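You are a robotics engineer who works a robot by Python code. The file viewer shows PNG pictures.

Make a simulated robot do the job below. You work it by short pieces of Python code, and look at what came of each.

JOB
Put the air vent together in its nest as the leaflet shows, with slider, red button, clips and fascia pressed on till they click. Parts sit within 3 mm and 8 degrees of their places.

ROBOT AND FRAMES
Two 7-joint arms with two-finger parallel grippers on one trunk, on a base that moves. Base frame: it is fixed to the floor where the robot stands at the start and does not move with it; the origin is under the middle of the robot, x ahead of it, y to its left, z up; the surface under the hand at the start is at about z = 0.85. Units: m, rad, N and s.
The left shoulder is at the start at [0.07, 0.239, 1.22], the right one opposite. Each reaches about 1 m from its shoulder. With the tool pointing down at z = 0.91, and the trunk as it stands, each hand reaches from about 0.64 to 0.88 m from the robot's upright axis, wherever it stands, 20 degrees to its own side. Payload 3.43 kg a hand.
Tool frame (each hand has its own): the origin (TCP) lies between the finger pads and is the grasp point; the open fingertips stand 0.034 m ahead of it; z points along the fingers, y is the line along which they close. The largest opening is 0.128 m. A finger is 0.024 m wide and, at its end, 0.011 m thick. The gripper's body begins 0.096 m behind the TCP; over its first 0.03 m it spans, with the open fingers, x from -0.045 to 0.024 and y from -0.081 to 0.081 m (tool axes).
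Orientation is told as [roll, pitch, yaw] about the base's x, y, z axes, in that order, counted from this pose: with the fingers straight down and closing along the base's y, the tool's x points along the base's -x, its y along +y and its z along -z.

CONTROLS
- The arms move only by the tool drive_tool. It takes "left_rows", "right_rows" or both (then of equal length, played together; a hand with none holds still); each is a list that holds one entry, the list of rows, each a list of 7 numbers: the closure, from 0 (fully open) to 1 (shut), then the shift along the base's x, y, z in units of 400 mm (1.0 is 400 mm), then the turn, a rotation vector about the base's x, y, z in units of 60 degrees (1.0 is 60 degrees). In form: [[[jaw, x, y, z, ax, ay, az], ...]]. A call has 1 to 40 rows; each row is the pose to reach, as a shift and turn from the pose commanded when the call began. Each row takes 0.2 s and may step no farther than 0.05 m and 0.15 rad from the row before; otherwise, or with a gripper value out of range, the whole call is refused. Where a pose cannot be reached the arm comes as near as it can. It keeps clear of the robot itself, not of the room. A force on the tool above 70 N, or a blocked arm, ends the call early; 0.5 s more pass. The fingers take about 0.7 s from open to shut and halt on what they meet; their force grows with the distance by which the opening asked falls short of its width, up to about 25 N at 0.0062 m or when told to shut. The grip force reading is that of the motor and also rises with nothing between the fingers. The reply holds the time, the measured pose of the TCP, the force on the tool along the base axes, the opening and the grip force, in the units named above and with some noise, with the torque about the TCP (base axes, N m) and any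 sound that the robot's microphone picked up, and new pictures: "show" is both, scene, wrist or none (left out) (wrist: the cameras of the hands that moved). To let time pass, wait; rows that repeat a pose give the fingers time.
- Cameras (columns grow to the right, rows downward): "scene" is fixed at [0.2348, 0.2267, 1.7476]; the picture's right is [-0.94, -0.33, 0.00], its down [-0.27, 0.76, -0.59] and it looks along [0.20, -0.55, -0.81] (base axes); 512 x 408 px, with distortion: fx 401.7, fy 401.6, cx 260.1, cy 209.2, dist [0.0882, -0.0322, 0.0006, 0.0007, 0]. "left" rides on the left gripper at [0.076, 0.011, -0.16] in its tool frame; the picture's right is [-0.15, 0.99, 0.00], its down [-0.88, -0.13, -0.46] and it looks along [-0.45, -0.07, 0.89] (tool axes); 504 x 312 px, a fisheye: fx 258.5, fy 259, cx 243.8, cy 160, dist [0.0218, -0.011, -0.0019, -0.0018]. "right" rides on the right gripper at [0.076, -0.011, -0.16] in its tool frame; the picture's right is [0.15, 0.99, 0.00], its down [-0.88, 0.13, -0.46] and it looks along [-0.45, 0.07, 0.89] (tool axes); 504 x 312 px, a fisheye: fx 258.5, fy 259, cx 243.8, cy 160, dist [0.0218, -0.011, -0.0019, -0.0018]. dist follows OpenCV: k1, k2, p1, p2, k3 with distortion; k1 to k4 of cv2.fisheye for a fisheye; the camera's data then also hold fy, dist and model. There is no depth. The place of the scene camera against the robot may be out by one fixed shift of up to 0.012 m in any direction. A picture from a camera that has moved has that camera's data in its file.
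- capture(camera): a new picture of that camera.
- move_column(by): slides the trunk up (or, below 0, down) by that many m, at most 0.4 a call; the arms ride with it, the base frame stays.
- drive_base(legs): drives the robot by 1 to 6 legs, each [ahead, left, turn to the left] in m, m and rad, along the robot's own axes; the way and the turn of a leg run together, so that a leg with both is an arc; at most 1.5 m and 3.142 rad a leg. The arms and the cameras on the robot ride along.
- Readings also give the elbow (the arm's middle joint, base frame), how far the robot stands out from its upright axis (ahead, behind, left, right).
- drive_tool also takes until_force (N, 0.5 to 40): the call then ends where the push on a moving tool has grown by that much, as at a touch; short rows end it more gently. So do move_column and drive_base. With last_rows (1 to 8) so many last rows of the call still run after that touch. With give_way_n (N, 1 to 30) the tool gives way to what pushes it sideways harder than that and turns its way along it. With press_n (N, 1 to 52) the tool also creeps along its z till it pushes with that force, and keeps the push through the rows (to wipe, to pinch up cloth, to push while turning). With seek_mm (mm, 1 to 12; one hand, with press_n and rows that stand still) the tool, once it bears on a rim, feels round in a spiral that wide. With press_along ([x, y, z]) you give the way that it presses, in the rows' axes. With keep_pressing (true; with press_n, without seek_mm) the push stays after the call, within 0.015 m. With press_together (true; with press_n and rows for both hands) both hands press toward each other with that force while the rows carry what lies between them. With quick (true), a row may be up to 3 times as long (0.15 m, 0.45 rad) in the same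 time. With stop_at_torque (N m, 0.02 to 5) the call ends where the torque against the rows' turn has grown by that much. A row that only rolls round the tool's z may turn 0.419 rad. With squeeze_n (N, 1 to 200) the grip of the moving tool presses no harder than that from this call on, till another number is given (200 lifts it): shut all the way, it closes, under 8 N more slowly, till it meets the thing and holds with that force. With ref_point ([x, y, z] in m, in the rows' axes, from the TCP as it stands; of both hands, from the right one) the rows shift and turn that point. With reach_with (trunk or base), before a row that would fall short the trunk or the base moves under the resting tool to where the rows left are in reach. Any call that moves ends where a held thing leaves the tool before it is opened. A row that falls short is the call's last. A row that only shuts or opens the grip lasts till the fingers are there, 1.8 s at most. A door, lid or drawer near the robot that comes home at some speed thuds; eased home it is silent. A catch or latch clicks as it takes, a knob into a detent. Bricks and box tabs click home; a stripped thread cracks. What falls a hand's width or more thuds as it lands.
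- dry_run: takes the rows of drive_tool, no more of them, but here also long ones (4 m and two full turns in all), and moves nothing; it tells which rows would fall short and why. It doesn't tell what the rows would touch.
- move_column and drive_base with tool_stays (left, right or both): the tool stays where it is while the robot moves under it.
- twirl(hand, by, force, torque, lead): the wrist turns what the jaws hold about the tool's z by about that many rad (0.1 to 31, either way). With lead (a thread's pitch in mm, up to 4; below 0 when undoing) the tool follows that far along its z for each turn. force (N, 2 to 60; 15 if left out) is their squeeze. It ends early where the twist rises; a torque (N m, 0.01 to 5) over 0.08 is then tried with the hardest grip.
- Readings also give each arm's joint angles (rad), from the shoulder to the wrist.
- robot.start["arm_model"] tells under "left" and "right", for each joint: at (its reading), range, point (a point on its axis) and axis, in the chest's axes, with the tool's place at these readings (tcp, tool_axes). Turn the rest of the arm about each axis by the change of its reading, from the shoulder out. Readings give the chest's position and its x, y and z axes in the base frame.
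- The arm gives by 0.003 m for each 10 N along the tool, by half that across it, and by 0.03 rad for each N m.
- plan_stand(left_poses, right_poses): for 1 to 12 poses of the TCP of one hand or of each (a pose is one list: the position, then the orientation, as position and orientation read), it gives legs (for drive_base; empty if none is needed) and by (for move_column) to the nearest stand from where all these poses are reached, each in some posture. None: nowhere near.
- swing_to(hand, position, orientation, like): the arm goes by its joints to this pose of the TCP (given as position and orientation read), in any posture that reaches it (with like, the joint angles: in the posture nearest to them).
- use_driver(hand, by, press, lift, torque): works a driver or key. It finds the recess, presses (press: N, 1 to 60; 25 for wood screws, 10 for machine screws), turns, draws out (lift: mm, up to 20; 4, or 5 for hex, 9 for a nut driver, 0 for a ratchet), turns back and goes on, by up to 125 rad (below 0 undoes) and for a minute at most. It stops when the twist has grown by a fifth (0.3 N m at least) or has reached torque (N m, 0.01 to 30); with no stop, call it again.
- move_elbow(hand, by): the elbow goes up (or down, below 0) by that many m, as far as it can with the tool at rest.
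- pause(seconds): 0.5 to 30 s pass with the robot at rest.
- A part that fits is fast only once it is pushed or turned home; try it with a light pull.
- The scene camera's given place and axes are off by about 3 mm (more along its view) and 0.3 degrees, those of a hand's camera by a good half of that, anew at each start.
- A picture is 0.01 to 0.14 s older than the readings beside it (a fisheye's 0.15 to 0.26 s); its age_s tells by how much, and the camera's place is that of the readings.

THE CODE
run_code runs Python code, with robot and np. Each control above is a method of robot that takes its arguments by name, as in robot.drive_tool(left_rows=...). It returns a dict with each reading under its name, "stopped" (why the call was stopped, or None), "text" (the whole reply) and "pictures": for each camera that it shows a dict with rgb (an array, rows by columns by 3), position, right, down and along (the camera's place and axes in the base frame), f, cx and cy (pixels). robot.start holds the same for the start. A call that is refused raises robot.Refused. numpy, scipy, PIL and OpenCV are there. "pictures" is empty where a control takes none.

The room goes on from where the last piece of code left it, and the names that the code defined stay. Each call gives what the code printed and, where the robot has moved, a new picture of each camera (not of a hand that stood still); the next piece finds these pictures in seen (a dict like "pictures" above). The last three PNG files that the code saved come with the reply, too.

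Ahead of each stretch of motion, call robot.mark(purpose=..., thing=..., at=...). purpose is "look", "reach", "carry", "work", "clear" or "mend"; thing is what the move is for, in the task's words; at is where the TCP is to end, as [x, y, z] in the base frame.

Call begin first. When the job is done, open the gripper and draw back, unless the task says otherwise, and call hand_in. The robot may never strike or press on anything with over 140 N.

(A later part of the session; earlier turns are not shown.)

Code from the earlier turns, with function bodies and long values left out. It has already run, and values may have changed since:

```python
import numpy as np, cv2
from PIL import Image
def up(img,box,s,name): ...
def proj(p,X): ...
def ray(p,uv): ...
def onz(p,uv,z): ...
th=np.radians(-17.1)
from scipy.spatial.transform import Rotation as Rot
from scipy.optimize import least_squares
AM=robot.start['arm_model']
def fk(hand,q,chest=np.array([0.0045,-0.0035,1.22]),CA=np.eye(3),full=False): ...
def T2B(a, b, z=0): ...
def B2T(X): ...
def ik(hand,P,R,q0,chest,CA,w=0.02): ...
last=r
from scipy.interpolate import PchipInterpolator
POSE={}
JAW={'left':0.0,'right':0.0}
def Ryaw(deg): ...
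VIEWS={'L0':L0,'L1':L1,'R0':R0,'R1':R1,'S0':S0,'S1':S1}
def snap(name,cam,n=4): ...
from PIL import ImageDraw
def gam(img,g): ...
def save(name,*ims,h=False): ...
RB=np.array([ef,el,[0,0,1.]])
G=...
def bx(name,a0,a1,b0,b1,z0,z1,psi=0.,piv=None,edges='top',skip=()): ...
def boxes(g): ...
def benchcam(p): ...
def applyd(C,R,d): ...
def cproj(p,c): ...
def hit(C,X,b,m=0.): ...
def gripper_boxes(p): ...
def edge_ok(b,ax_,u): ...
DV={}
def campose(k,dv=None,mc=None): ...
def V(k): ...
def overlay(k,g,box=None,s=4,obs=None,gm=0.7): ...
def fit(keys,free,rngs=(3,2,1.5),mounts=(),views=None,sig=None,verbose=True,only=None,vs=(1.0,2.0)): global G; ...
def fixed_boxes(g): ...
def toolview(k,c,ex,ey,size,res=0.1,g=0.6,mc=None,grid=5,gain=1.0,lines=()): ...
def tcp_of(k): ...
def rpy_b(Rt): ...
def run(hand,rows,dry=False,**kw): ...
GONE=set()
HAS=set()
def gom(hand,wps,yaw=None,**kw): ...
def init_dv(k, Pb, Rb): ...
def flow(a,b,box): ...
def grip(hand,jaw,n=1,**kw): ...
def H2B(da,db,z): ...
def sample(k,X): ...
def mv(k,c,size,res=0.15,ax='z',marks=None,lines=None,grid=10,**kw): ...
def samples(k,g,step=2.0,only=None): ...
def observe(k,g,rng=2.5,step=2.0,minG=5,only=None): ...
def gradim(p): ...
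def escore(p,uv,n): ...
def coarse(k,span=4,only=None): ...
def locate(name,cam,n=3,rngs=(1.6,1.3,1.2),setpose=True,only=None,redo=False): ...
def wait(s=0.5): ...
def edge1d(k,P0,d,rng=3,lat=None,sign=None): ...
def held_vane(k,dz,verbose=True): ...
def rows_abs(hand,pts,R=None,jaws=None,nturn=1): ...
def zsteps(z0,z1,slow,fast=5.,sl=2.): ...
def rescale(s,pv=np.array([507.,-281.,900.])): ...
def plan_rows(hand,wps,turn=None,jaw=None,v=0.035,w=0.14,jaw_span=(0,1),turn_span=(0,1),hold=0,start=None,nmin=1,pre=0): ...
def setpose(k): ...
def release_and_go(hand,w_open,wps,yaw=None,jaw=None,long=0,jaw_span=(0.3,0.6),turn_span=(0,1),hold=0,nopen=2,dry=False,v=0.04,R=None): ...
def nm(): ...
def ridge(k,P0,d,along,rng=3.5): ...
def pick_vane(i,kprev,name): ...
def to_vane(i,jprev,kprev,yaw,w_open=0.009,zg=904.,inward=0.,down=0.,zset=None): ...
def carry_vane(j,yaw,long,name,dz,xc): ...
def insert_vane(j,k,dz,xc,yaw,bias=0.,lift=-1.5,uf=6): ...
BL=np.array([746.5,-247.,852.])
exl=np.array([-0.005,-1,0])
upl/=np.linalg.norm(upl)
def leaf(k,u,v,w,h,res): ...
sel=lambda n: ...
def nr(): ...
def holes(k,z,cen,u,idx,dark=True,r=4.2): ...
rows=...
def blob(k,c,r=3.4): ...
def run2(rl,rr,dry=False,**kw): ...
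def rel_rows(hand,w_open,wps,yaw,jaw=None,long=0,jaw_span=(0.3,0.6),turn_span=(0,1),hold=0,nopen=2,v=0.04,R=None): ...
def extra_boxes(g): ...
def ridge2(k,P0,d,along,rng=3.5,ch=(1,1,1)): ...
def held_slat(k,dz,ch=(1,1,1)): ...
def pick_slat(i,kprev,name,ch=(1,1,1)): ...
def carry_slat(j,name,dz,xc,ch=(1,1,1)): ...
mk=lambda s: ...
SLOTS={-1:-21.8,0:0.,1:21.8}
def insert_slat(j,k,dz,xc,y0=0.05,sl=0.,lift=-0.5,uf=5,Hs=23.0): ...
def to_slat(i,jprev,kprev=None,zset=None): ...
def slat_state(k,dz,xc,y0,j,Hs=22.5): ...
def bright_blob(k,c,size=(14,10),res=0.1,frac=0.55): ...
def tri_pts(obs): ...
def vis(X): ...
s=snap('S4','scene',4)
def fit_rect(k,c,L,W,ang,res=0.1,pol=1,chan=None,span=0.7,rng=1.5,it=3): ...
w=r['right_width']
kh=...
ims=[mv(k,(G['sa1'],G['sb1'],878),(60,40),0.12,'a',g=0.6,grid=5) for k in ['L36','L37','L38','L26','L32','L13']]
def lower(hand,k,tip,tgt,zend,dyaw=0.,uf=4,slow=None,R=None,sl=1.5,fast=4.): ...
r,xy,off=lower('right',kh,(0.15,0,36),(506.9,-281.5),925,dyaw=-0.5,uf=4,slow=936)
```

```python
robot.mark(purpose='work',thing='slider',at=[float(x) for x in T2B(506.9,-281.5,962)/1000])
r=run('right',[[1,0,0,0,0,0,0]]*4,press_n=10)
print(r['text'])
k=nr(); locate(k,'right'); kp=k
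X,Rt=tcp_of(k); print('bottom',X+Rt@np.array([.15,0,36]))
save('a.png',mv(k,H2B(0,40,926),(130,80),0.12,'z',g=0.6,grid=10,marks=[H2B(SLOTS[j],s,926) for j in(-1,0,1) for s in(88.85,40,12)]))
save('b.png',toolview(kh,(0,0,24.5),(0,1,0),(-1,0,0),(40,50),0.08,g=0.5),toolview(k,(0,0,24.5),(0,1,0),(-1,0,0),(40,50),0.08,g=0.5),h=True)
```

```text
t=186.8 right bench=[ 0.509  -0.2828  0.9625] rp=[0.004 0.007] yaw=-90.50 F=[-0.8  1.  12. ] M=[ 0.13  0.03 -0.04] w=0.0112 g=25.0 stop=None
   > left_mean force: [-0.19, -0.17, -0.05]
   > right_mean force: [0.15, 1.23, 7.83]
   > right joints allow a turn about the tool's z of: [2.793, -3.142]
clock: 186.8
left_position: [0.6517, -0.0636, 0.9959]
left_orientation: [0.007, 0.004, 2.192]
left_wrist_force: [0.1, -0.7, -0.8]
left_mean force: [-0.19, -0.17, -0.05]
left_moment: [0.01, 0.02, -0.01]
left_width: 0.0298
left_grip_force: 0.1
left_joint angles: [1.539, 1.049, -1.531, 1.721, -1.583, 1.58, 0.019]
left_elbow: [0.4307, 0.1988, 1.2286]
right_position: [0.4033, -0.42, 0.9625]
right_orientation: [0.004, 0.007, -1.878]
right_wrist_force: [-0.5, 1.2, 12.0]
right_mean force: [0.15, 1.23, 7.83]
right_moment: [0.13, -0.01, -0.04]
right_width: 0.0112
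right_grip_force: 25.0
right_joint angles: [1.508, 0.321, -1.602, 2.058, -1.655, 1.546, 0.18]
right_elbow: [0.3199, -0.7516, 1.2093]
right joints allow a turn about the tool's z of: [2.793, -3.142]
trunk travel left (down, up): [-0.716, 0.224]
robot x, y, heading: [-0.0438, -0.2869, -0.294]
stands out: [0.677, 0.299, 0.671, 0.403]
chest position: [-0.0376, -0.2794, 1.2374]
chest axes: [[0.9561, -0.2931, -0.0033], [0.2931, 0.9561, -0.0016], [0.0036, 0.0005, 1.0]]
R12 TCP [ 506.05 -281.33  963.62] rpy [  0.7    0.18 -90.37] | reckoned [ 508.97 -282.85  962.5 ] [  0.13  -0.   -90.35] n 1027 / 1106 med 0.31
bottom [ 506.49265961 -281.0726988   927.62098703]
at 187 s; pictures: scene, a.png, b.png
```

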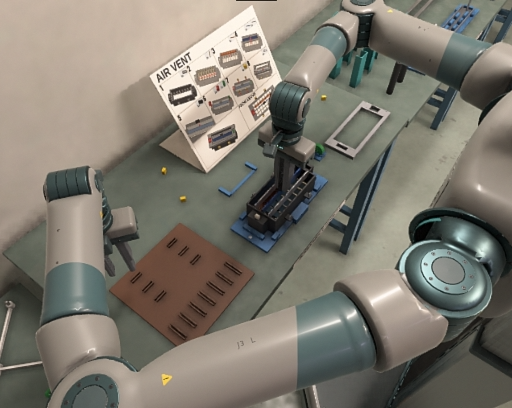

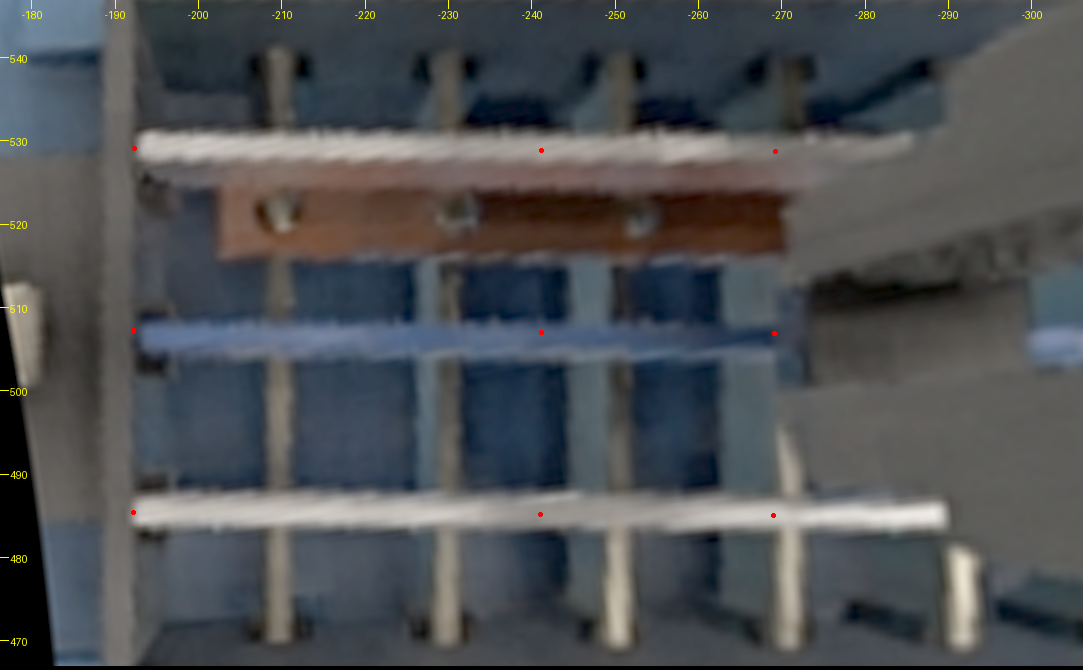

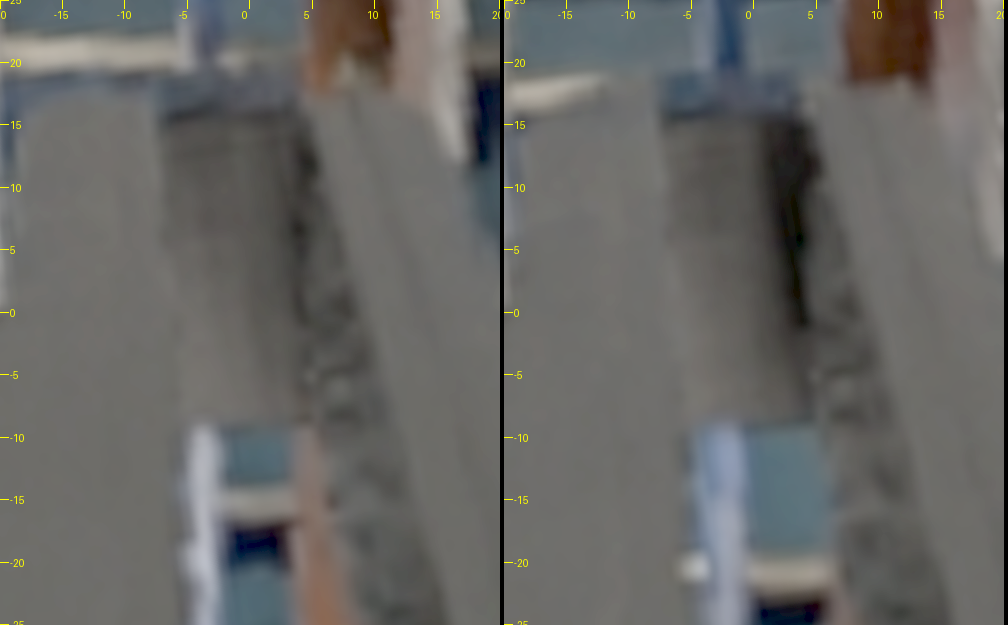

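```python
print(BL,exl,upl)
for k in ['R9','R10']:
    p=VIEWS[k]; init_dv(k,B2T(p['dr'][0])*1000,RB@p['dr'][1]); print(k,tcp_of(k)[0])
c8=B2T(onz(V('R8'),(828/3-.33,222/3-.33),0.852))*1000; c9=B2T(onz(V('R9'),(848/3-.33,258/3-.33),0.852))*1000; print(c8,c9)
# right edge of board: planes through the cameras
def edgeplane(k,uvs):
    q=V(k); d=np.array([B2T(ray(q,(u/3-.33,v/3-.33))[0]) for u,v in uvs]); n=np.linalg.svd(d)[2][-1]; return n,B2T(q['position'])*1000
n8,C8=edgeplane('R8',[(828,222),(1000,212),(1260,207),(1500,222)]); n9,C9=edgeplane('R9',[(848,258),(1100,262),(1375,279),(1500,295)])
nb=np.cross(exl,upl)
for z in [852,950,1000,1050,1104]:
    P0=BL+upl*(z-BL[2])/upl[2]
    print(z,[(P0+exl*((C-P0)@n)/(exl@n)).round(1) for n,C in((n8,C8),(n9,C9))])
ims=[mv(k,(912,-727,872),(60,60),0.12,'z',g=0.8,grid=5) for k in ['R8','R9']]
save('a.png',*ims,h=True)
s=snap('S5','scene',6); DV['S5']=DV['S1']
up(s['rgb'],(130,0,330,190),6,'b.png')
```

```text
[ 746.5 -247.   852. ] [-0.005 -1.     0.   ] [0.56150142 0.         0.82747577]
R9 [ 698.67 -689.39  888.5 ]
R10 [ 698.67 -689.39  888.5 ]
[ 740.50898697 -665.41752251  852.        ] [ 741.2614894  -667.17952975  852.        ]
852 [array([ 744.4, -667.1,  852. ]), array([ 744.4, -668.7,  852. ])]
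950 [array([ 810.9, -670.4,  950. ]), array([ 810.9, -672.6,  950. ])]
1000 [array([ 844.8, -672. , 1000. ]), array([ 844.8, -674.6, 1000. ])]
1050 [array([ 878.7, -673.7, 1050. ]), array([ 878.7, -676.5, 1050. ])]
1104 [array([ 915.4, -675.5, 1104. ]), array([ 915.3, -678.6, 1104. ])]
Traceback (most recent call last):
  File "code91", line 15, in <module>
    s=snap('S5','scene',6); DV['S5']=DV['S1']
                                     ~~^^^^^^
KeyError: 'S1'
at 187 s; pictures: a.png
```

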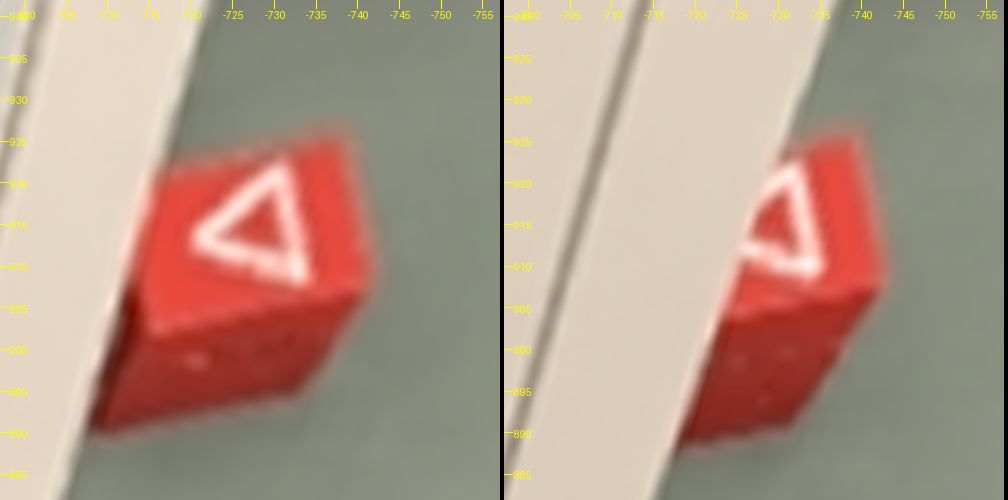

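```python
def Rtilt(yaw,t,roll=0):
    # bench-axes rotation: wrist leans toward tool +x side (camera side) by t deg
    return RB@Ryaw(yaw)@Rot.from_rotvec([0,np.radians(-t),0]).as_matrix()@Rot.from_rotvec([np.radians(roll),0,0]).as_matrix()
print(Rtilt(0,25).round(2))
qR=np.array(last['right_joint angles']); ch=np.array(last['chest position']); CA=np.array(last['chest axes'])
P_,R_,pts=fk('right',qR,ch,CA,True); print(((pts-P_)@R_*1000).round(0)); print((np.array([B2T(x) for x in pts])*1000).round(0))
def gpts(w,hand='right'):
    L=[]
    def box(x0,x1,y0,y1,z0,z1,n=7):
        g=np.stack(np.meshgrid(np.linspace(x0,x1,n),np.linspace(y0,y1,n),np.linspace(z0,z1,n)),-1).reshape(-1,3); L.append(g)
    box(-12,12,w/2,w/2+16,-96,34); box(-12,12,-w/2-16,-w/2,-96,34); box(-45,24,-66,66,-150,-96,12)
    s=-1 if hand=='right' else 1
    box(50,102,s*11-25,s*11+25,-190,-150)
    for z in np.linspace(-150,-340,20): L.append(np.array([[52*np.cos(u),52*np.sin(u),z] for u in np.linspace(0,6.283,24)]))
    return np.vstack(L)
def leafdist(Q):
    # distance to the prism under the board
    tri_=np.array([[742,852],[915.5,1106],[930,852]],float); p=Q[:,[0,2]]
    d=np.full(len(Q),1e9); ins=np.ones(len(Q),bool)
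    for i in range(3):
        A,B=tri_[i],tri_[(i+1)%3]; e=B-A; t=np.clip((p-A)@e/(e@e),0,1); d=np.minimum(d,np.linalg.norm(p-A-t[:,None]*e,axis=1))
        ins&=(e[0]*(p-A)[:,1]-e[1]*(p-A)[:,0])<0
    d[ins]=0; f=np.clip((Q[:,2]-852)/252,0,1); br=-669-10*f; bl=-246-0*f
    db=np.maximum(0,np.maximum(br-Q[:,1],Q[:,1]-bl))
    return np.hypot(d,db)
cB=np.array([913.9,-726.6,862.])
for t in (15,20,25,30,35):
  for off in (0,8,14):
    R=Rtilt(11.3,t); ex=np.array([np.cos(np.radians(11.3)),np.sin(np.radians(11.3)),0])
    tip=cB+ex*2-R[:,1]*off; tip[2]=854.5+12*np.sin(np.radians(t)); X=tip-R[:,2]*34
    Q=X+gpts(40+2*off)@R.T; dd=leafdist(Q)
    q,err,el=ik('right',T2B(*X)/1000,RB.T@R,qR,ch,CA)
    print(t,off,X.round(0),'clear',dd.min().round(1),gpts(40+2*off)[dd.argmin()].round(0),'amax',Q[:,0].max().round(0),'ik',round(err*1000,1),q.round(2))
for t in (20,25,30):
    R=Rtilt(-90,t); X=H2B(0,106,921)-R[:,2]*34
    q,err,el=ik('right',T2B(*X)/1000,RB.T@R,qR,ch,CA); print(t,X.round(0),round(err*1000,1),q.round(2),(B2T(el)*1000).round(0))
print(np.array(AM['right']['range']).round(2))
```

```text
[[-0.91 -0.    0.42]
 [-0.    1.    0.  ]
 [-0.42  0.   -0.91]]
[[-161. -390. -275.]
 [-238. -389. -276.]
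 [-277. -267. -268.]
 [-337.   28. -247.]
 [-225.   41. -242.]
 [  -0.   -0. -236.]
 [  -0.   -0. -181.]]
[[ 112. -439. 1238.]
 [ 112. -515. 1239.]
 [ 234. -555. 1231.]
 [ 528. -619. 1212.]
 [ 542. -507. 1207.]
 [ 504. -282. 1202.]
 [ 504. -281. 1147.]]
15 0 [ 907. -728.  890.] clear 0.0 [ -45.   54. -150.] amax 938.0 ik 19.4 [ 1.47  0.61 -1.79  0.8  -1.57  0.97 -3.  ]
15 8 [ 909. -736.  890.] clear 0.0 [ -45.   66. -150.] amax 940.0 ik 687.5 [ 0.36 -0.4  -1.57  0.47 -2.86  0.23 -1.98]
15 14 [ 910. -742.  890.] clear 0.0 [ -45.   66. -150.] amax 941.0 ik 397.1 [ 0.57 -0.4  -1.57  0.35 -2.78  0.29 -2.  ]
20 0 [ 904. -728.  891.] clear 0.0 [ -45.   54. -130.] amax 934.0 ik 382.2 [ 0.53 -0.4  -1.6   0.36 -2.86  0.28 -1.93]
20 8 [ 906. -736.  891.] clear 0.0 [ -45.   66. -150.] amax 937.0 ik 388.0 [ 0.53 -0.4  -1.6   0.35 -2.86  0.28 -1.93]
20 14 [ 907. -742.  891.] clear 0.9 [-45.  66. -96.] amax 939.0 ik 392.6 [ 0.53 -0.4  -1.6   0.35 -2.86  0.28 -1.93]
25 0 [ 902. -729.  890.] clear 0.0 [ -45.   66. -140.] amax 934.0 ik 381.0 [ 0.54 -0.4  -1.63  0.35 -2.86  0.27 -1.91]
25 8 [ 903. -737.  890.] clear 0.0 [ -45.   66. -140.] amax 937.0 ik 387.1 [ 0.54 -0.4  -1.63  0.35 -2.86  0.27 -1.91]
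25 14 [ 905. -743.  890.] clear 3.3 [-45.  66. -96.] amax 939.0 ik 391.7 [ 0.53 -0.4  -1.63  0.35 -2.86  0.26 -1.91]
30 0 [ 899. -730.  890.] clear 0.0 [ -45.   66. -130.] amax 933.0 ik 380.4 [ 0.55 -0.4  -1.66  0.35 -2.86  0.26 -1.9 ]
30 8 [ 901. -737.  890.] clear 0.0 [-45.  66. -96.] amax 936.0 ik 386.6 [ 0.54 -0.4  -1.66  0.35 -2.86  0.25 -1.9 ]
30 14 [ 902. -743.  890.] clear 5.6 [-45.  66. -96.] amax 939.0 ik 391.1 [ 0.54 -0.4  -1.66  0.35 -2.86  0.25 -1.9 ]
35 0 [ 897. -730.  889.] clear 0.0 [ -45.   66. -116.] amax 933.0 ik 380.1 [ 0.55 -0.4  -1.67  0.35 -2.86  0.24 -1.9 ]
35 8 [ 898. -738.  889.] clear 2.1 [-45.  66. -96.] amax 936.0 ik 386.3 [ 0.54 -0.4  -1.67  0.34 -2.86  0.24 -1.9 ]
35 14 [ 899. -744.  889.] clear 8.0 [-45.  66. -96.] amax 938.0 ik 390.8 [ 0.54 -0.4  -1.67  0.34 -2.86  0.24 -1.91]
20 [ 507. -163.  953.] 47.8 [ 1.05 -0.4  -1.57  1.23 -2.1   1.66  0.05] [ 443. 1397. 1048.]
25 [ 507. -161.  952.] 56.1 [ 0.98 -0.4  -1.57  1.25 -2.16  1.72  0.06] [ 428. 1333. 1024.]
30 [ 507. -158.  950.] 64.5 [ 0.99 -0.4  -1.57  1.24 -2.15  1.75  0.06] [ 431. 1344. 1028.]
[[-1.15  2.97]
 [-0.4   2.57]
 [-2.57  2.57]
 [ 0.03  2.51]
 [-2.86  2.86]
 [-2.01  2.01]
 [-3.    3.  ]]
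at 187 s; pictures: none, as the robot has not moved
```

```python
def drawbox(img,q,X,R,boxes,s,box):
    I=Image.fromarray(img[box[1]:box[3],box[0]:box[2]]).resize(((box[2]-box[0])*s,(box[3]-box[1])*s),Image.LANCZOS); D=ImageDraw.Draw(I)
    for (x0,x1,y0,y1,z0,z1),col in boxes:
        c=np.array([[x,y,z] for x in(x0,x1) for y in(y0,y1) for z in(z0,z1)],float)
        uv=[np.ravel(proj(q,T2B(*(X+R@v))/1000)) for v in c]
        for i in range(8):
            for j in range(i+1,8):
                if bin(i^j).count('1')==1: D.line([((uv[n][0]+.5-box[0])*s,(uv[n][1]+.5-box[1])*s) for n in(i,j)],fill=col)
    return np.array(I)
bxs=[((-45,24,-66,66,-150,-96),(255,0,0)),((-24,24,-65,65,-150,-96),(0,255,0))]
XL=B2T(POSE['left'][0])*1000; RL=RB@POSE['left'][1]; XR=B2T(POSE['right'][0])*1000; RR_=RB@POSE['right'][1]
a=drawbox(gam(VIEWS['S5']['rgb'],.7).astype(np.uint8),V('S5'),XL,RL,bxs,7,(60,170,160,290))
b=drawbox(gam(VIEWS['S5']['rgb'],.7).astype(np.uint8),V('S5'),XR,RR_,bxs,7,(240,80,340,200))
save('a.png',a,b,h=True)
X,Rt=tcp_of('L54'); a=drawbox(gam(VIEWS['S4']['rgb'],.7).astype(np.uint8),V('S4'),X,Rt,bxs,7,(230,90,330,210))
X,Rt=tcp_of('R8'); b=drawbox(gam(VIEWS['S4']['rgb'],.7).astype(np.uint8),V('S4'),X,Rt,bxs,7,(260,0,360,120))
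save('b.png',a,b,h=True)
```

```text
at 187 s; pictures: a.png, b.png
```

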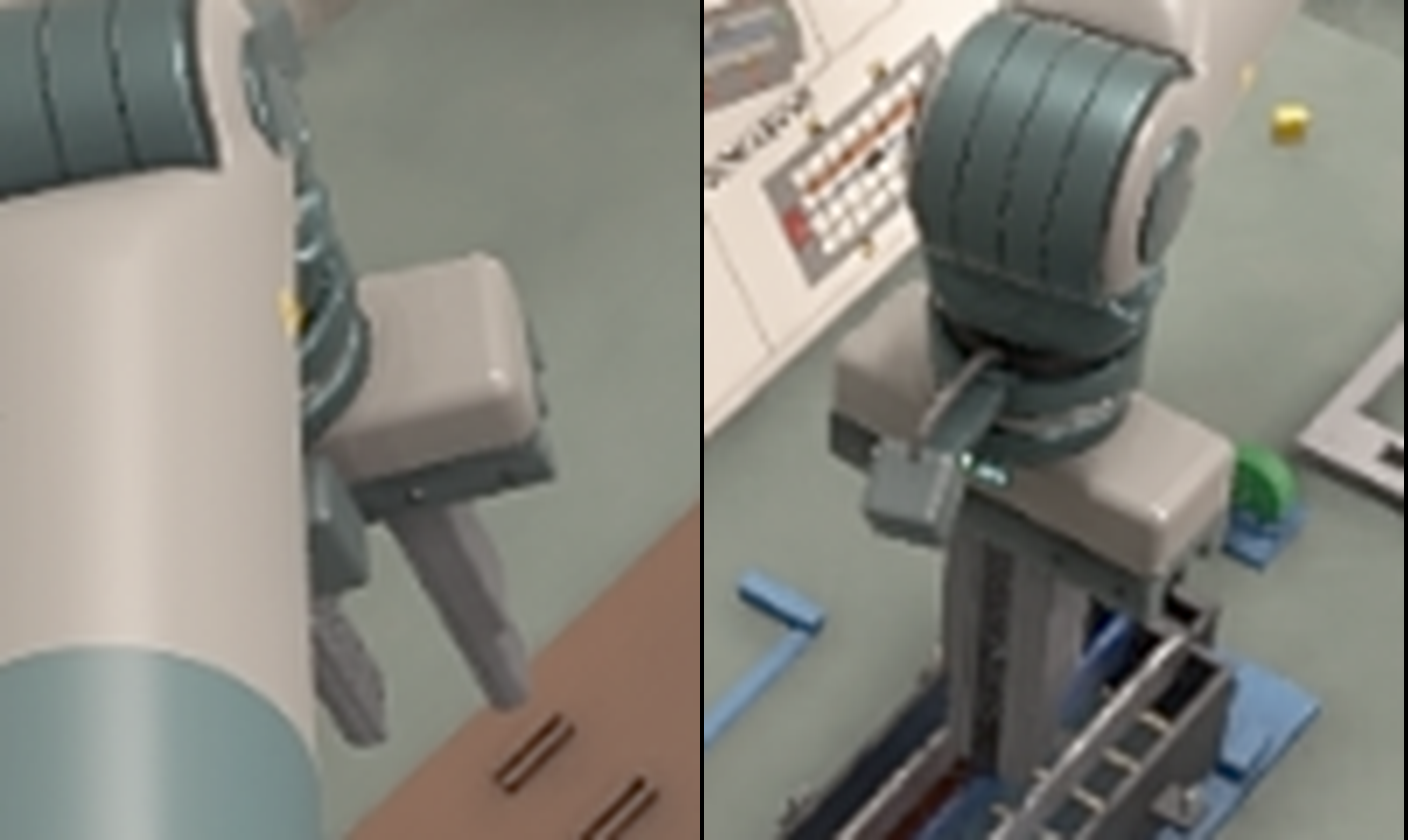

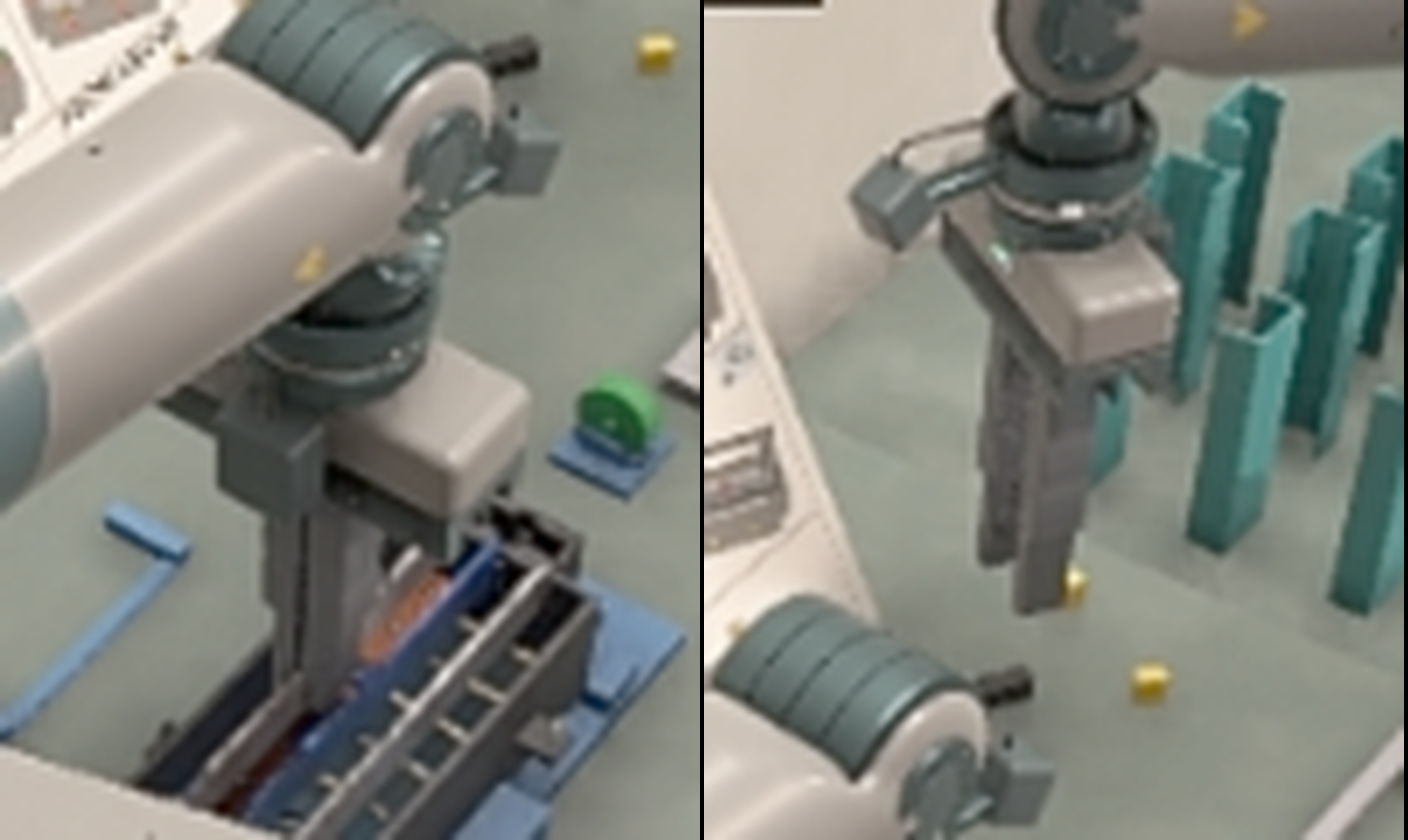

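```python
def gpts(w,hand='right'):
    L=[]
    def box(x0,x1,y0,y1,z0,z1,n=7):
        g=np.stack(np.meshgrid(np.linspace(x0,x1,n),np.linspace(y0,y1,n),np.linspace(z0,z1,n)),-1).reshape(-1,3); L.append(g)
    box(-12,12,w/2,w/2+16,-96,34); box(-12,12,-w/2-16,-w/2,-96,34); box(-25,25,-66,66,-145,-96,12); box(-46,-24,-22,22,-150,-96)
    s=-1 if hand=='right' else 1
    box(58,102,s*11-20,s*11+20,-195,-150)
    for z in np.linspace(-145,-280,20): L.append(np.array([[44*np.cos(u),44*np.sin(u),z] for u in np.linspace(0,6.283,24)]))
    return np.vstack(L)
def pose_rows(hand,poses,v=40.,w=0.13,hold=0,jaws=None,start=None,ease=True):
    """poses: list of (X mm bench, R bench). Smooth path through them."""
    from scipy.spatial.transform import RotationSpline, Slerp
    P0,R0_=POSE[hand] if start is None else start
    Xs=np.array([B2T(P0)*1000]+[np.array(x,float) for x,_ in poses]); Rs=[RB@R0_]+[r for _,r in poses]
    rv=[np.zeros(3)]
    for r in Rs[1:]:
        x=Rot.from_matrix(r@Rs[0].T).as_rotvec(); a=np.linalg.norm(x)
        if a>1e-6:
            y=x/a*(a-2*np.pi)
            if np.linalg.norm(y-rv[-1])<np.linalg.norm(x-rv[-1]): x=y
        rv.append(x)
    rv=np.array(rv)
    seg=np.maximum(np.maximum(np.linalg.norm(np.diff(Xs,axis=0),axis=1)/v,np.linalg.norm(np.diff(rv,axis=0),axis=1)/w),1e-3); s=np.r_[0,np.cumsum(seg)]; s/=s[-1]
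    fX=PchipInterpolator(s,Xs,axis=0); fR=PchipInterpolator(s,rv,axis=0)
    js=[JAW[hand]]+([JAW[hand]]*len(poses) if jaws is None else list(jaws)); fJ=PchipInterpolator(s,js)
    U=np.linspace(0,1,2001); ds=np.linalg.norm(np.diff(fX(U),axis=0),axis=1); L=np.cumsum(ds); rem=L[-1]-L
    RR=Rot.from_rotvec(fR(U)); da=(RR[1:]*RR[:-1].inv()).magnitude()
    vv=np.minimum(v,np.minimum(np.sqrt(2*30*L)+4,np.sqrt(2*12*rem)+1)) if ease else v
    T=np.r_[0,np.cumsum(np.maximum(np.maximum(ds/vv,da/w),1e-9))]; n=max(1,int(np.ceil(T[-1]))); u=np.interp(np.arange(1,n+1)/n*T[-1],T,U)
    rows=[[float(np.clip(fJ(x),0,1))]+[float(c) for c in (T2B(*fX(x))/1000-P0)/0.4]+[float(c) for c in (RB.T@fR(x))/(np.pi/3)] for x in u]
    return rows+[rows[-1]]*hold
def rows_clear(hand,rows,start=None):
    P0,R0_=POSE[hand] if start is None else start; out=[]
    for r in rows:
        X=B2T(P0+np.array(r[1:4])*0.4)*1000; R=RB@Rot.from_rotvec(np.array(r[4:])*np.pi/3).as_matrix()@R0_
        Q=X+gpts((1-r[0])*128,hand)@R.T; out.append((leafdist(Q).min(),Q[:,2].min(),Q[:,0].max()))
    return np.array(out).round(0)
def bgrasp(t,off,yaw=11.3,c=cB):
    R=Rtilt(yaw,t); ex=np.array([np.cos(np.radians(yaw)),np.sin(np.radians(yaw)),0])
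    tip=c+ex*2-R[:,1]*off; tip[2]=854.5+12*np.sin(np.radians(t)); return tip-R[:,2]*34,R
def long_rows(hand,X,R):
    P0,R0_=POSE[hand]; return [[JAW[hand]]+[float(c) for c in (T2B(*X)/1000-P0)/0.4]+[float(c) for c in Rot.from_matrix(RB.T@R@R0_.T).as_rotvec()/(np.pi/3)]]
for t in (20,25,30,35):
  for off in (0,8,14):
    X,R=bgrasp(t,off); g=gpts(40+2*off); Q=X+g@R.T; dd=leafdist(Q)
    print(t,off,X.round(0),'clear',dd.min().round(1),g[dd.argmin()].round(0),'amax',Q[:,0].max().round(0))
  rows=pose_rows('right',[((507,-281,1000),Rtilt(-90,0)),((650,-620,1000),Rtilt(-40,10)),(X-R[:,2]*90+np.array([0,-25,0]),R),(X,R)],v=45)
  run('right',rows,dry=True)
for t in (20,25,30):
    R=Rtilt(-90,t); X=H2B(0,106,921)-R[:,2]*34
    print(t,robot.dry_run(right_rows=[long_rows('right',X+np.array([0,0,15]),R)])['text'])
```

```text
20 0 [ 904. -728.  891.] clear 0.0 [ -25.   66. -141.] amax 934.0
20 8 [ 906. -736.  891.] clear 0.0 [ -25.   66. -127.] amax 937.0
20 14 [ 907. -742.  891.] clear 4.9 [-25.  66. -96.] amax 939.0
Traceback (most recent call last):
  File "code94", line 48, in <module>
    run('right',rows,dry=True)
    ~~~^^^^^^^^^^^^^^^^^^^^^^^
  File "code18", line 15, in run
    r=robot.dry_run(**{hand+'_rows':[rows]}); print(len(rows),'rows;',r['text']); return r
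Refused: the rows must be a list of 1 to 40 entries
at 187 s; pictures: none, as the robot has not moved
```

```python
print(len(rows),np.round(rows[0],3),np.round(rows[-1],3))
print(RB.round(3), rpy_b(RB@POSE['right'][1]), rpy_b(Rtilt(-90,0)))
```

```text
57 [ 1.     1.218 -0.695  3.267  0.     0.     0.   ] [ 1.     0.574  1.176 -2.091 -0.324 -0.204  1.674]
[[ 0.956 -0.294  0.   ]
 [ 0.294  0.956  0.   ]
 [ 0.     0.     1.   ]] [ 4.12885747e-01  8.99322865e-02 -9.03658598e+01] [  0.   0. -90.]
at 187 s; pictures: none, as the robot has not moved
```

```python
ef=RB[0].copy(); el=RB[1].copy(); print(ef,el,np.degrees(th))
_RB=RB.copy()
def T2B(a,b,z=0): return a*_RB[0]+b*_RB[1]+np.array([0,0,z])
def B2T(X): X=np.asarray(X); return np.stack([X@_RB[0],X@_RB[1],X[...,2]],-1)
print(B2T(POSE['right'][0])*1000,B2T(POSE['left'][0])*1000)
for t in (20,25,30,35):
  for off in (14,22):
    X,R=bgrasp(t,off); g=gpts(40+2*off); Q=X+g@R.T; dd=leafdist(Q)
    print(t,off,X.round(0),'clear',dd.min().round(1),g[dd.argmin()].round(0),'amax',Q[:,0].max().round(0))
  rows=pose_rows('right',[((507,-281,1000),Rtilt(-90,0)),((650,-620,1000),Rtilt(-40,10)),(X-R[:,2]*90+np.array([0,-25,0]),R),(X,R)],v=45)
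  run('right',rows,dry=True)
for t in (20,25,30):
    R=Rtilt(-90,t); X=H2B(0,106,921)-R[:,2]*34
    print(t,robot.dry_run(right_rows=[long_rows('right',X+np.array([0,0,15]),R)])['text'])
```

```text
[ 0.95579301 -0.29404033  0.        ] [0.29404033 0.95579301 0.        ] -17.1
[ 506.05426479 -281.3336706   963.61768415] [ 640.  130. 1000.]
20 14 [ 907. -742.  891.] clear 4.9 [-25.  66. -96.] amax 939.0
20 22 [ 909. -750.  891.] clear 12.7 [-25.  66. -96.] amax 943.0
21 rows; right hand would fall short: row 16, 17, 18, 19, 20, 21 (row 16: joint 7 at its end (1 is at the shoulder); short by 0.009 m and 0.035 rad; the last pose is in reach with the trunk moved by -0.05 m; with reach_with the robot looks for a place from which the rows are in reach)
25 14 [ 905. -743.  890.] clear 7.1 [-25.  66. -96.] amax 939.0
25 22 [ 906. -751.  890.] clear 15.0 [-25.  66. -96.] amax 942.0
22 rows; right hand would fall short: row 17, 18, 19, 20, 21, 22 (row 17: joint 7 at its end (1 is at the shoulder); short by 0.008 m and 0.017 rad; another posture of the arm reaches the last pose; with reach_with the robot looks for a place from which the rows are in reach)
30 14 [ 902. -743.  890.] clear 9.4 [-25.  66. -96.] amax 939.0
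30 22 [ 904. -751.  890.] clear 17.3 [-25.  66. -96.] amax 942.0
22 rows; right hand would fall short: row 18, 19, 20, 21, 22 (row 18: joint 7 at its end (1 is at the shoulder); short by 0.039 m and 0.052 rad; another posture of the arm reaches the last pose; with reach_with the robot looks for a place from which the rows are in reach)
35 14 [ 899. -744.  889.] clear 11.6 [-25.  66. -96.] amax 938.0
35 22 [ 901. -752.  889.] clear 19.3 [-12.  58.  34.] amax 941.0
22 rows; right hand would fall short: row 18, 19, 20, 21, 22 (row 18: joint 7 at its end (1 is at the shoulder); short by 0.025 m and 0.035 rad; another posture of the arm reaches the last pose; with reach_with the robot looks for a place from which the rows are in reach)
20 every row is in reach
25 every row is in reach
30 every row is in reach
at 187 s; pictures: scene
```

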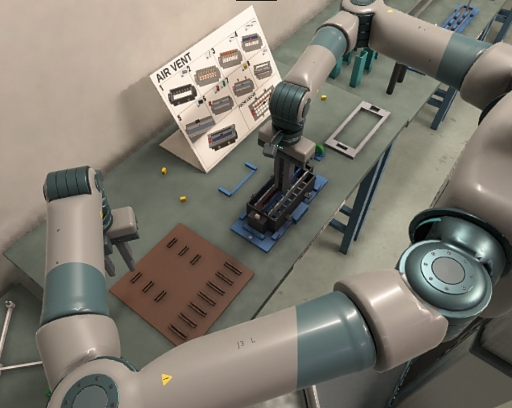

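```python
def bgrasp(t,off,yaw=11.3,c=cB):
    R=Rtilt(yaw-180,-t); e=np.array([np.cos(np.radians(yaw)),np.sin(np.radians(yaw)),0]); n=np.array([-e[1],e[0],0])
    tip=c+e*2-n*off; tip[2]=854.5+12*np.sin(np.radians(t)); return tip-R[:,2]*34,R
def abs_rows(hand,poses):
    P0,R0_=POSE[hand]; out=[]; prev=np.zeros(3)
    for X,R in poses:
        x=Rot.from_matrix(RB.T@R@R0_.T).as_rotvec(); a=np.linalg.norm(x)
        out.append([JAW[hand]]+[float(c) for c in (T2B(*X)/1000-P0)/0.4]+[float(c) for c in x/(np.pi/3)])
    return out
for t in (20,25):
    X,R=bgrasp(t,22); g=gpts(84); Q=X+g@R.T; dd=leafdist(Q); print(t,X.round(1),R[:,2].round(2),'clear',dd.min().round(1),g[dd.argmin()].round(0),'amax',Q[:,0].max().round(0))
    Rp=Rtilt(90,-t); Xp=H2B(0,106,921)-Rp[:,2]*34; print(Rp[:,2].round(2),Xp)
    poses=[((507,-281,1000),Rtilt(-90,0)),((650,-620,1000),Rtilt(-135,-10)),(X-R[:,2]*90+np.array([0,-25,0]),R),(X,R),(X-R[:,2]*90+np.array([0,-25,0]),R),
           ((680,-700,1000),Rtilt(-130,-t)),((600,-560,1010),Rtilt(-70,-t)),((550,-430,1010),Rtilt(-10,-t)),((520,-290,1000),Rtilt(45,-t)),(Xp+np.array([0,0,30]),Rp),(Xp,Rp)]
    print(robot.dry_run(right_rows=[abs_rows('right',poses)])['text'])
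    q=qR.copy()
    for X_,R_ in poses:
        q,err,elb=ik('right',T2B(*X_)/1000,RB.T@R_,q,ch,CA); print('   ',round(err*1000,1),q.round(2),(B2T(elb)*1000).round(0))
```

```text
20 [ 908.8 -750.1  890.6] [ 0.34  0.07 -0.94] clear 12.7 [ 25. -66. -96.] amax 954.0
[-0.   -0.34 -0.94] [ 507.33164096 -163.48216031  952.94954911]
right hand would fall short: row 4, 10, 11 (row 4: the arm is stretched; short by 0.008 m and 0.0 rad; another posture of the arm reaches the last pose; with reach_with the robot looks for a place from which the rows are in reach)
    0.0 [ 1.56  0.32 -1.57  2.05 -1.58  1.57  0.16] [ 529. -619. 1237.]
    0.0 [ 1.56  1.03 -1.57  1.82 -1.58  1.38  0.01] [ 361. -865. 1237.]
    0.0 [ 1.51  0.69 -1.58  0.68 -1.48  1.16 -0.22] [ 464. -761. 1218.]
    1.1 [ 1.4   0.41 -1.58  0.18 -1.35  1.08 -0.48] [ 512. -656. 1168.]
    0.0 [ 1.5   0.69 -1.55  0.68 -1.51  1.17 -0.22] [ 464. -761. 1216.]
    0.0 [ 1.51  1.15 -1.54  1.65 -1.46  1.23 -0.4 ] [ 316. -893. 1229.]
    0.0 [ 1.53  1.   -1.53  1.81 -1.27  1.42 -1.13] [ 372. -857. 1231.]
    0.0 [ 1.55  0.64 -1.55  1.84 -1.25  1.64 -1.76] [ 475. -745. 1231.]
    0.0 [ 1.58  0.2  -1.63  1.75 -1.33  1.76 -2.36] [ 539. -568. 1241.]
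    0.0 [ 1.6  -0.15 -1.69  1.59 -1.49  1.79 -2.97] [ 531. -418. 1246.]
    0.0 [ 1.58 -0.16 -1.75  1.58 -1.51  1.73 -2.98] [ 530. -415. 1236.]
25 [ 906.1 -750.6  890.4] [ 0.41  0.08 -0.91] clear 15.0 [ 25. -66. -96.] amax 942.0
[-0.   -0.42 -0.91] [ 507.33164096 -160.74182429  951.81446476]
right hand would fall short: row 10, 11 (row 10: the arm would meet the robot's body; short by 0.003 m and 0.122 rad; another posture of the arm reaches the last pose; with reach_with the robot looks for a place from which the rows are in reach)
    0.0 [ 1.56  0.32 -1.57  2.05 -1.58  1.57  0.16] [ 529. -619. 1237.]
    0.0 [ 1.56  1.03 -1.57  1.82 -1.58  1.38  0.01] [ 361. -865. 1237.]
    0.0 [ 1.5   0.8  -1.59  0.88 -1.51  1.05 -0.13] [ 434. -799. 1215.]
    0.0 [ 1.39  0.6  -1.61  0.57 -1.41  0.94 -0.27] [ 479. -728. 1171.]
    0.0 [ 1.49  0.8  -1.57  0.88 -1.52  1.05 -0.13] [ 434. -799. 1214.]
    0.0 [ 1.51  1.19 -1.56  1.66 -1.41  1.13 -0.44] [ 302. -901. 1229.]
    0.0 [ 1.53  1.01 -1.55  1.77 -1.19  1.39 -1.2 ] [ 367. -861. 1229.]
    0.0 [ 1.54  0.63 -1.57  1.77 -1.17  1.66 -1.81] [ 478. -740. 1230.]
    0.0 [ 1.59  0.16 -1.66  1.68 -1.26  1.8  -2.39] [ 540. -553. 1245.]
    0.0 [ 1.62 -0.21 -1.73  1.52 -1.45  1.83 -2.99] [ 524. -394. 1252.]
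    0.0 [ 1.59 -0.22 -1.79  1.51 -1.47  1.78 -2.99] [ 524. -390. 1240.]
at 187 s; pictures: scene
```

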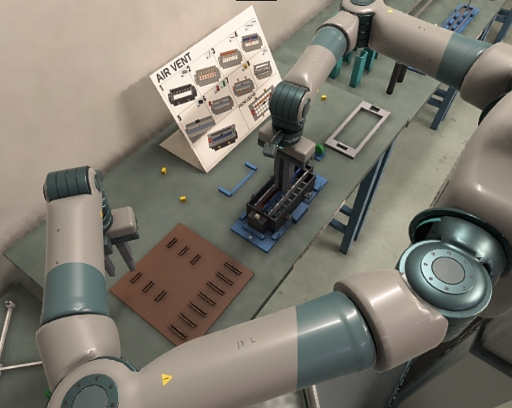

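```python
def scan(hand,X,R,q0,j=0,vals=np.arange(0.2,2.7,0.2)):
    out=[]
    for v in vals:
        def f(q):
            p,r=fk(hand,q,ch,CA); return np.r_[(p-T2B(*X)/1000)*10,Rot.from_matrix(r@(RB.T@R).T).as_rotvec()*2,q[j]-v]
        s=least_squares(f,q0); p,r,pts=fk(hand,s.x,ch,CA,True)
        print('  ',round(np.linalg.norm(s.fun),3),s.x.round(2),(B2T(pts[3])*1000).round(0))
for t in (25,):
    Rp=Rtilt(90,-t); Xp=H2B(0,106,921)-Rp[:,2]*34
    print('place'); scan('right',Xp,Rp,np.array([1.59,-0.22,-1.79,1.51,-1.47,1.78,-2.99]),j=2,vals=np.arange(-2.6,-0.4,0.2))
    X,R=bgrasp(t,22); R2=R@np.diag([-1,-1,1.])
    print('pick near'); scan('right',X,R2,np.array([1.39,0.6,-1.61,0.57,-1.41,0.94,-3.4]),j=2,vals=np.arange(-2.6,-0.4,0.2))
```

```text
place
   0.0 [ 2.29 -0.69 -2.6   1.51 -0.37  0.97 -3.58] [ 370. -227. 1426.]
   0.0 [ 2.13 -0.52 -2.4   1.51 -0.75  1.11 -3.32] [ 431. -283. 1409.]
   0.0 [ 1.96 -0.38 -2.2   1.51 -1.04  1.32 -3.14] [ 479. -331. 1367.]
   0.0 [ 1.78 -0.28 -2.    1.51 -1.26  1.54 -3.04] [ 510. -367. 1309.]
   0.0 [ 1.6  -0.22 -1.8   1.51 -1.46  1.77 -3.  ] [ 523. -390. 1243.]
   0.0 [ 1.42 -0.2  -1.6   1.51 -1.66  1.99 -2.99] [ 521. -399. 1175.]
   0.0 [ 1.24 -0.21 -1.4   1.51 -1.88  2.21 -3.04] [ 504. -394. 1108.]
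   0.0 [ 1.06 -0.26 -1.2   1.51 -2.17  2.42 -3.18] [ 472. -376. 1048.]
   0.0 [ 0.88 -0.35 -1.    1.51 -2.61  2.58 -3.47] [ 426. -344. 1000.]
   0.0 [ 0.7  -0.47 -0.8   1.51 -3.26  2.63 -3.96] [ 369. -300.  970.]
   0.0 [ 0.54 -0.64 -0.6   1.51 -3.89  2.52 -4.42] [ 306. -246.  966.]
pick near
   0.0 [ 1.6   0.48 -2.6   0.57 -0.39  0.73 -3.64] [ 500. -699. 1225.]
   0.0 [ 1.57  0.52 -2.4   0.57 -0.63  0.76 -3.57] [ 495. -709. 1216.]
   0.0 [ 1.53  0.55 -2.2   0.57 -0.85  0.8  -3.51] [ 490. -717. 1206.]
   0.0 [ 1.49  0.57 -2.    0.57 -1.05  0.84 -3.46] [ 486. -723. 1195.]
   0.0 [ 1.44  0.59 -1.8   0.57 -1.24  0.89 -3.43] [ 482. -726. 1183.]
   0.0 [ 1.39  0.59 -1.6   0.57 -1.42  0.95 -3.42] [ 479. -728. 1170.]
   0.0 [ 1.33  0.59 -1.4   0.57 -1.59  1.   -3.41] [ 477. -727. 1157.]
   0.0 [ 1.28  0.58 -1.2   0.57 -1.76  1.06 -3.42] [ 476. -724. 1145.]
   0.0 [ 1.24  0.56 -1.    0.57 -1.92  1.11 -3.44] [ 475. -719. 1132.]
   0.0 [ 1.2   0.53 -0.8   0.57 -2.08  1.16 -3.46] [ 476. -712. 1121.]
   0.0 [ 1.16  0.5  -0.6   0.57 -2.25  1.21 -3.5 ] [ 477. -703. 1110.]
at 187 s; pictures: none, as the robot has not moved
```

```python
bx_,by_,hd_=last['robot x, y, heading']; base0=B2T(np.array([bx_,by_,0]))*1000; print(base0,hd_-th,B2T(ch)*1000)
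qL=np.array(last['left_joint angles'])
def bgrasp(t,off,yaw=11.3,c=cB):
    R=Rtilt(yaw,t); e=np.array([np.cos(np.radians(yaw)),np.sin(np.radians(yaw)),0]); n=np.array([-e[1],e[0],0])
    tip=c+e*(2*t/25)-n*off; tip[2]=854.5+12*np.sin(np.radians(t)); return tip-R[:,2]*34,R
def planar(hand,X,R,ba,bb,hd,j7g):
    # horizontal-elbow family
    h=hd+th; CA_=np.array([[np.cos(h),np.sin(h),0],[-np.sin(h),np.cos(h),0],[0,0,1]]); ch_=T2B(ba,bb,0)/1000+np.array([0.006,0.007,1.237])
    q0=(qR if hand=='right' else qL).copy(); q0[6]=j7g; q0[1]=0.6; q0[3]=1.5
    def f(q):
        p,r=fk(hand,q,ch_,CA_); return np.r_[(p-T2B(*X)/1000)*10,Rot.from_matrix(r@(RB.T@R).T).as_rotvec()*2,q[2]+1.57]
    s=least_squares(f,q0,max_nfev=60); return s.x,np.linalg.norm(s.fun)
def allposes(t):
    Rp=Rtilt(-90,t)
    return [('bp','right',*bgrasp(t,22),-2.8),('bl','right',H2B(0,106,919)-Rp[:,2]*34,Rp,0.3),('wp','right',np.array([526,-500,915.]),Rtilt(0,0),-2),('wl','right',H2B(0,-104,960),Rtilt(0,0),-1.5),
     ('C','right',np.array([644,-728,889.]),Rtilt(-39,0),-2),('D','right',np.array([714,-767,889.]),Rtilt(-32,0),-2),('nl','right',H2B(-62,45,927),Rtilt(0,0),-1.5),('nr','right',H2B(-62,-45,927),Rtilt(0,0),-1.5),
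     ('fp','right',np.array([480,-666,889.]),Rtilt(90,0),2),('fl','right',H2B(0,0,957),Rtilt(-90,0),0.2),
     ('A','left',np.array([731,-132,889.]),Rtilt(142.7,0),0.7),('B','left',np.array([850,-163,889.]),Rtilt(207.6,0),1.7),('fl','left',H2B(62,45,927),Rtilt(180,0),1.6),('fr','left',H2B(62,-45,927),Rtilt(180,0),1.6)]
for (ba,bb,hd,t) in [(42,-287,0,25),(90,-480,0.1,10),(110,-470,0.15,0),(70,-500,0.2,10),(60,-520,0.3,10),(100,-520,0.1,5)]:
    print((ba,bb,hd,t))
    s=''
    for nme,hand,X,R,g7 in allposes(t):
        q,e=planar(hand,X,R,ba,bb,hd,g7); s+=f' {nme}:'+('X' if e>0.01 else '')+f'({q[1]:.2f},{q[3]:.2f},{q[6]:.2f})'
    print(s)
up(VIEWS['S5']['rgb'],(130,0,330,190),6,'b.png')
```

```text
[  42.49643526 -287.09598219    0.        ] 0.004451302091030396 [  46.21704951 -278.10448456 1237.4       ]
(42, -287, 0, 25)
 bp:(0.59,0.56,-3.42) bl:(-0.20,1.50,0.14) wp:(0.85,2.17,-1.82) wl:(0.58,2.19,-1.54) C:(1.06,1.60,-1.91) D:(0.93,1.24,-2.27) nl:(0.19,2.11,-1.23) nr:(0.41,2.27,-1.29) fp:(1.27,2.20,2.52) fl:(0.32,2.04,0.15) A:(0.44,1.37,0.28) B:(0.05,0.50,0.94) fl:(0.39,1.90,1.50) fr:(0.18,1.75,1.56)
(90, -480, 0.1, 10)
 bp:(0.62,1.01,-2.83) bl:(-0.41,1.25,0.19) wp:(0.49,2.22,-1.31) wl:(0.19,2.07,-1.16) C:(0.99,2.00,-1.34) D:(0.96,1.74,-1.69) nl:(-0.19,1.77,-1.09) nr:(0.00,2.04,-1.02) fp:(0.95,2.49,3.21) fl:(-0.05,1.80,0.37) A:(0.69,1.47,0.04) B:(0.35,0.84,0.87) fl:(0.75,2.11,1.27) fr:(0.54,2.08,1.44)
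(110, -470, 0.15, 0)
 bp:(0.64,0.92,-2.90) bl:(-0.22,1.57,0.37) wp:(0.56,2.33,-1.23) wl:(0.25,2.17,-1.07) C:(1.11,2.09,-1.31) D:(1.08,1.85,-1.66) nl:(-0.14,1.87,-0.99) nr:(0.05,2.13,-0.92) fp:(1.05,2.58,3.25) fl:(0.01,1.91,0.47) A:(0.64,1.51,0.08) B:(0.32,0.90,0.92) fl:(0.68,2.14,1.31) fr:(0.46,2.09,1.48)
(70, -500, 0.2, 10)
 bp:(0.72,1.03,-2.80) bl:(-0.33,1.21,0.18) wp:(0.56,2.21,-1.29) wl:(0.26,2.05,-1.16) C:(1.07,2.01,-1.31) D:(1.05,1.76,-1.66) nl:(-0.12,1.75,-1.09) nr:(0.08,2.02,-1.01) fp:(1.01,2.49,3.25) fl:(0.03,1.78,0.37) A:(0.52,1.26,-0.10) B:X(-0.02,0.17,0.48) fl:(0.64,1.97,1.13) fr:(0.45,1.94,1.30)
(60, -520, 0.3, 10)
 bp:(0.83,1.10,-2.75) bl:(-0.26,1.21,0.20) wp:(0.63,2.23,-1.24) wl:(0.34,2.06,-1.12) C:(1.16,2.04,-1.26) D:(1.15,1.80,-1.62) nl:(-0.04,1.74,-1.06) nr:(0.14,2.01,-0.98) fp:(1.08,2.52,3.32) fl:(0.10,1.78,0.40) A:(0.35,1.04,-0.25) B:X(-0.10,0.17,0.46) fl:(0.53,1.84,1.01) fr:(0.35,1.83,1.18)
(100, -520, 0.1, 5)
 bp:(0.53,0.95,-2.81) bl:(-0.45,1.20,0.19) wp:(0.38,2.18,-1.25) wl:(0.09,2.00,-1.14) C:(0.92,2.03,-1.23) D:(0.91,1.79,-1.59) nl:(-0.28,1.66,-1.11) nr:(-0.09,1.94,-1.02) fp:(0.82,2.49,3.33) fl:(-0.14,1.70,0.37) A:(0.76,1.48,-0.02) B:(0.43,0.88,0.84) fl:(0.85,2.14,1.20) fr:(0.64,2.13,1.40)
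at 187 s; pictures: b.png
```

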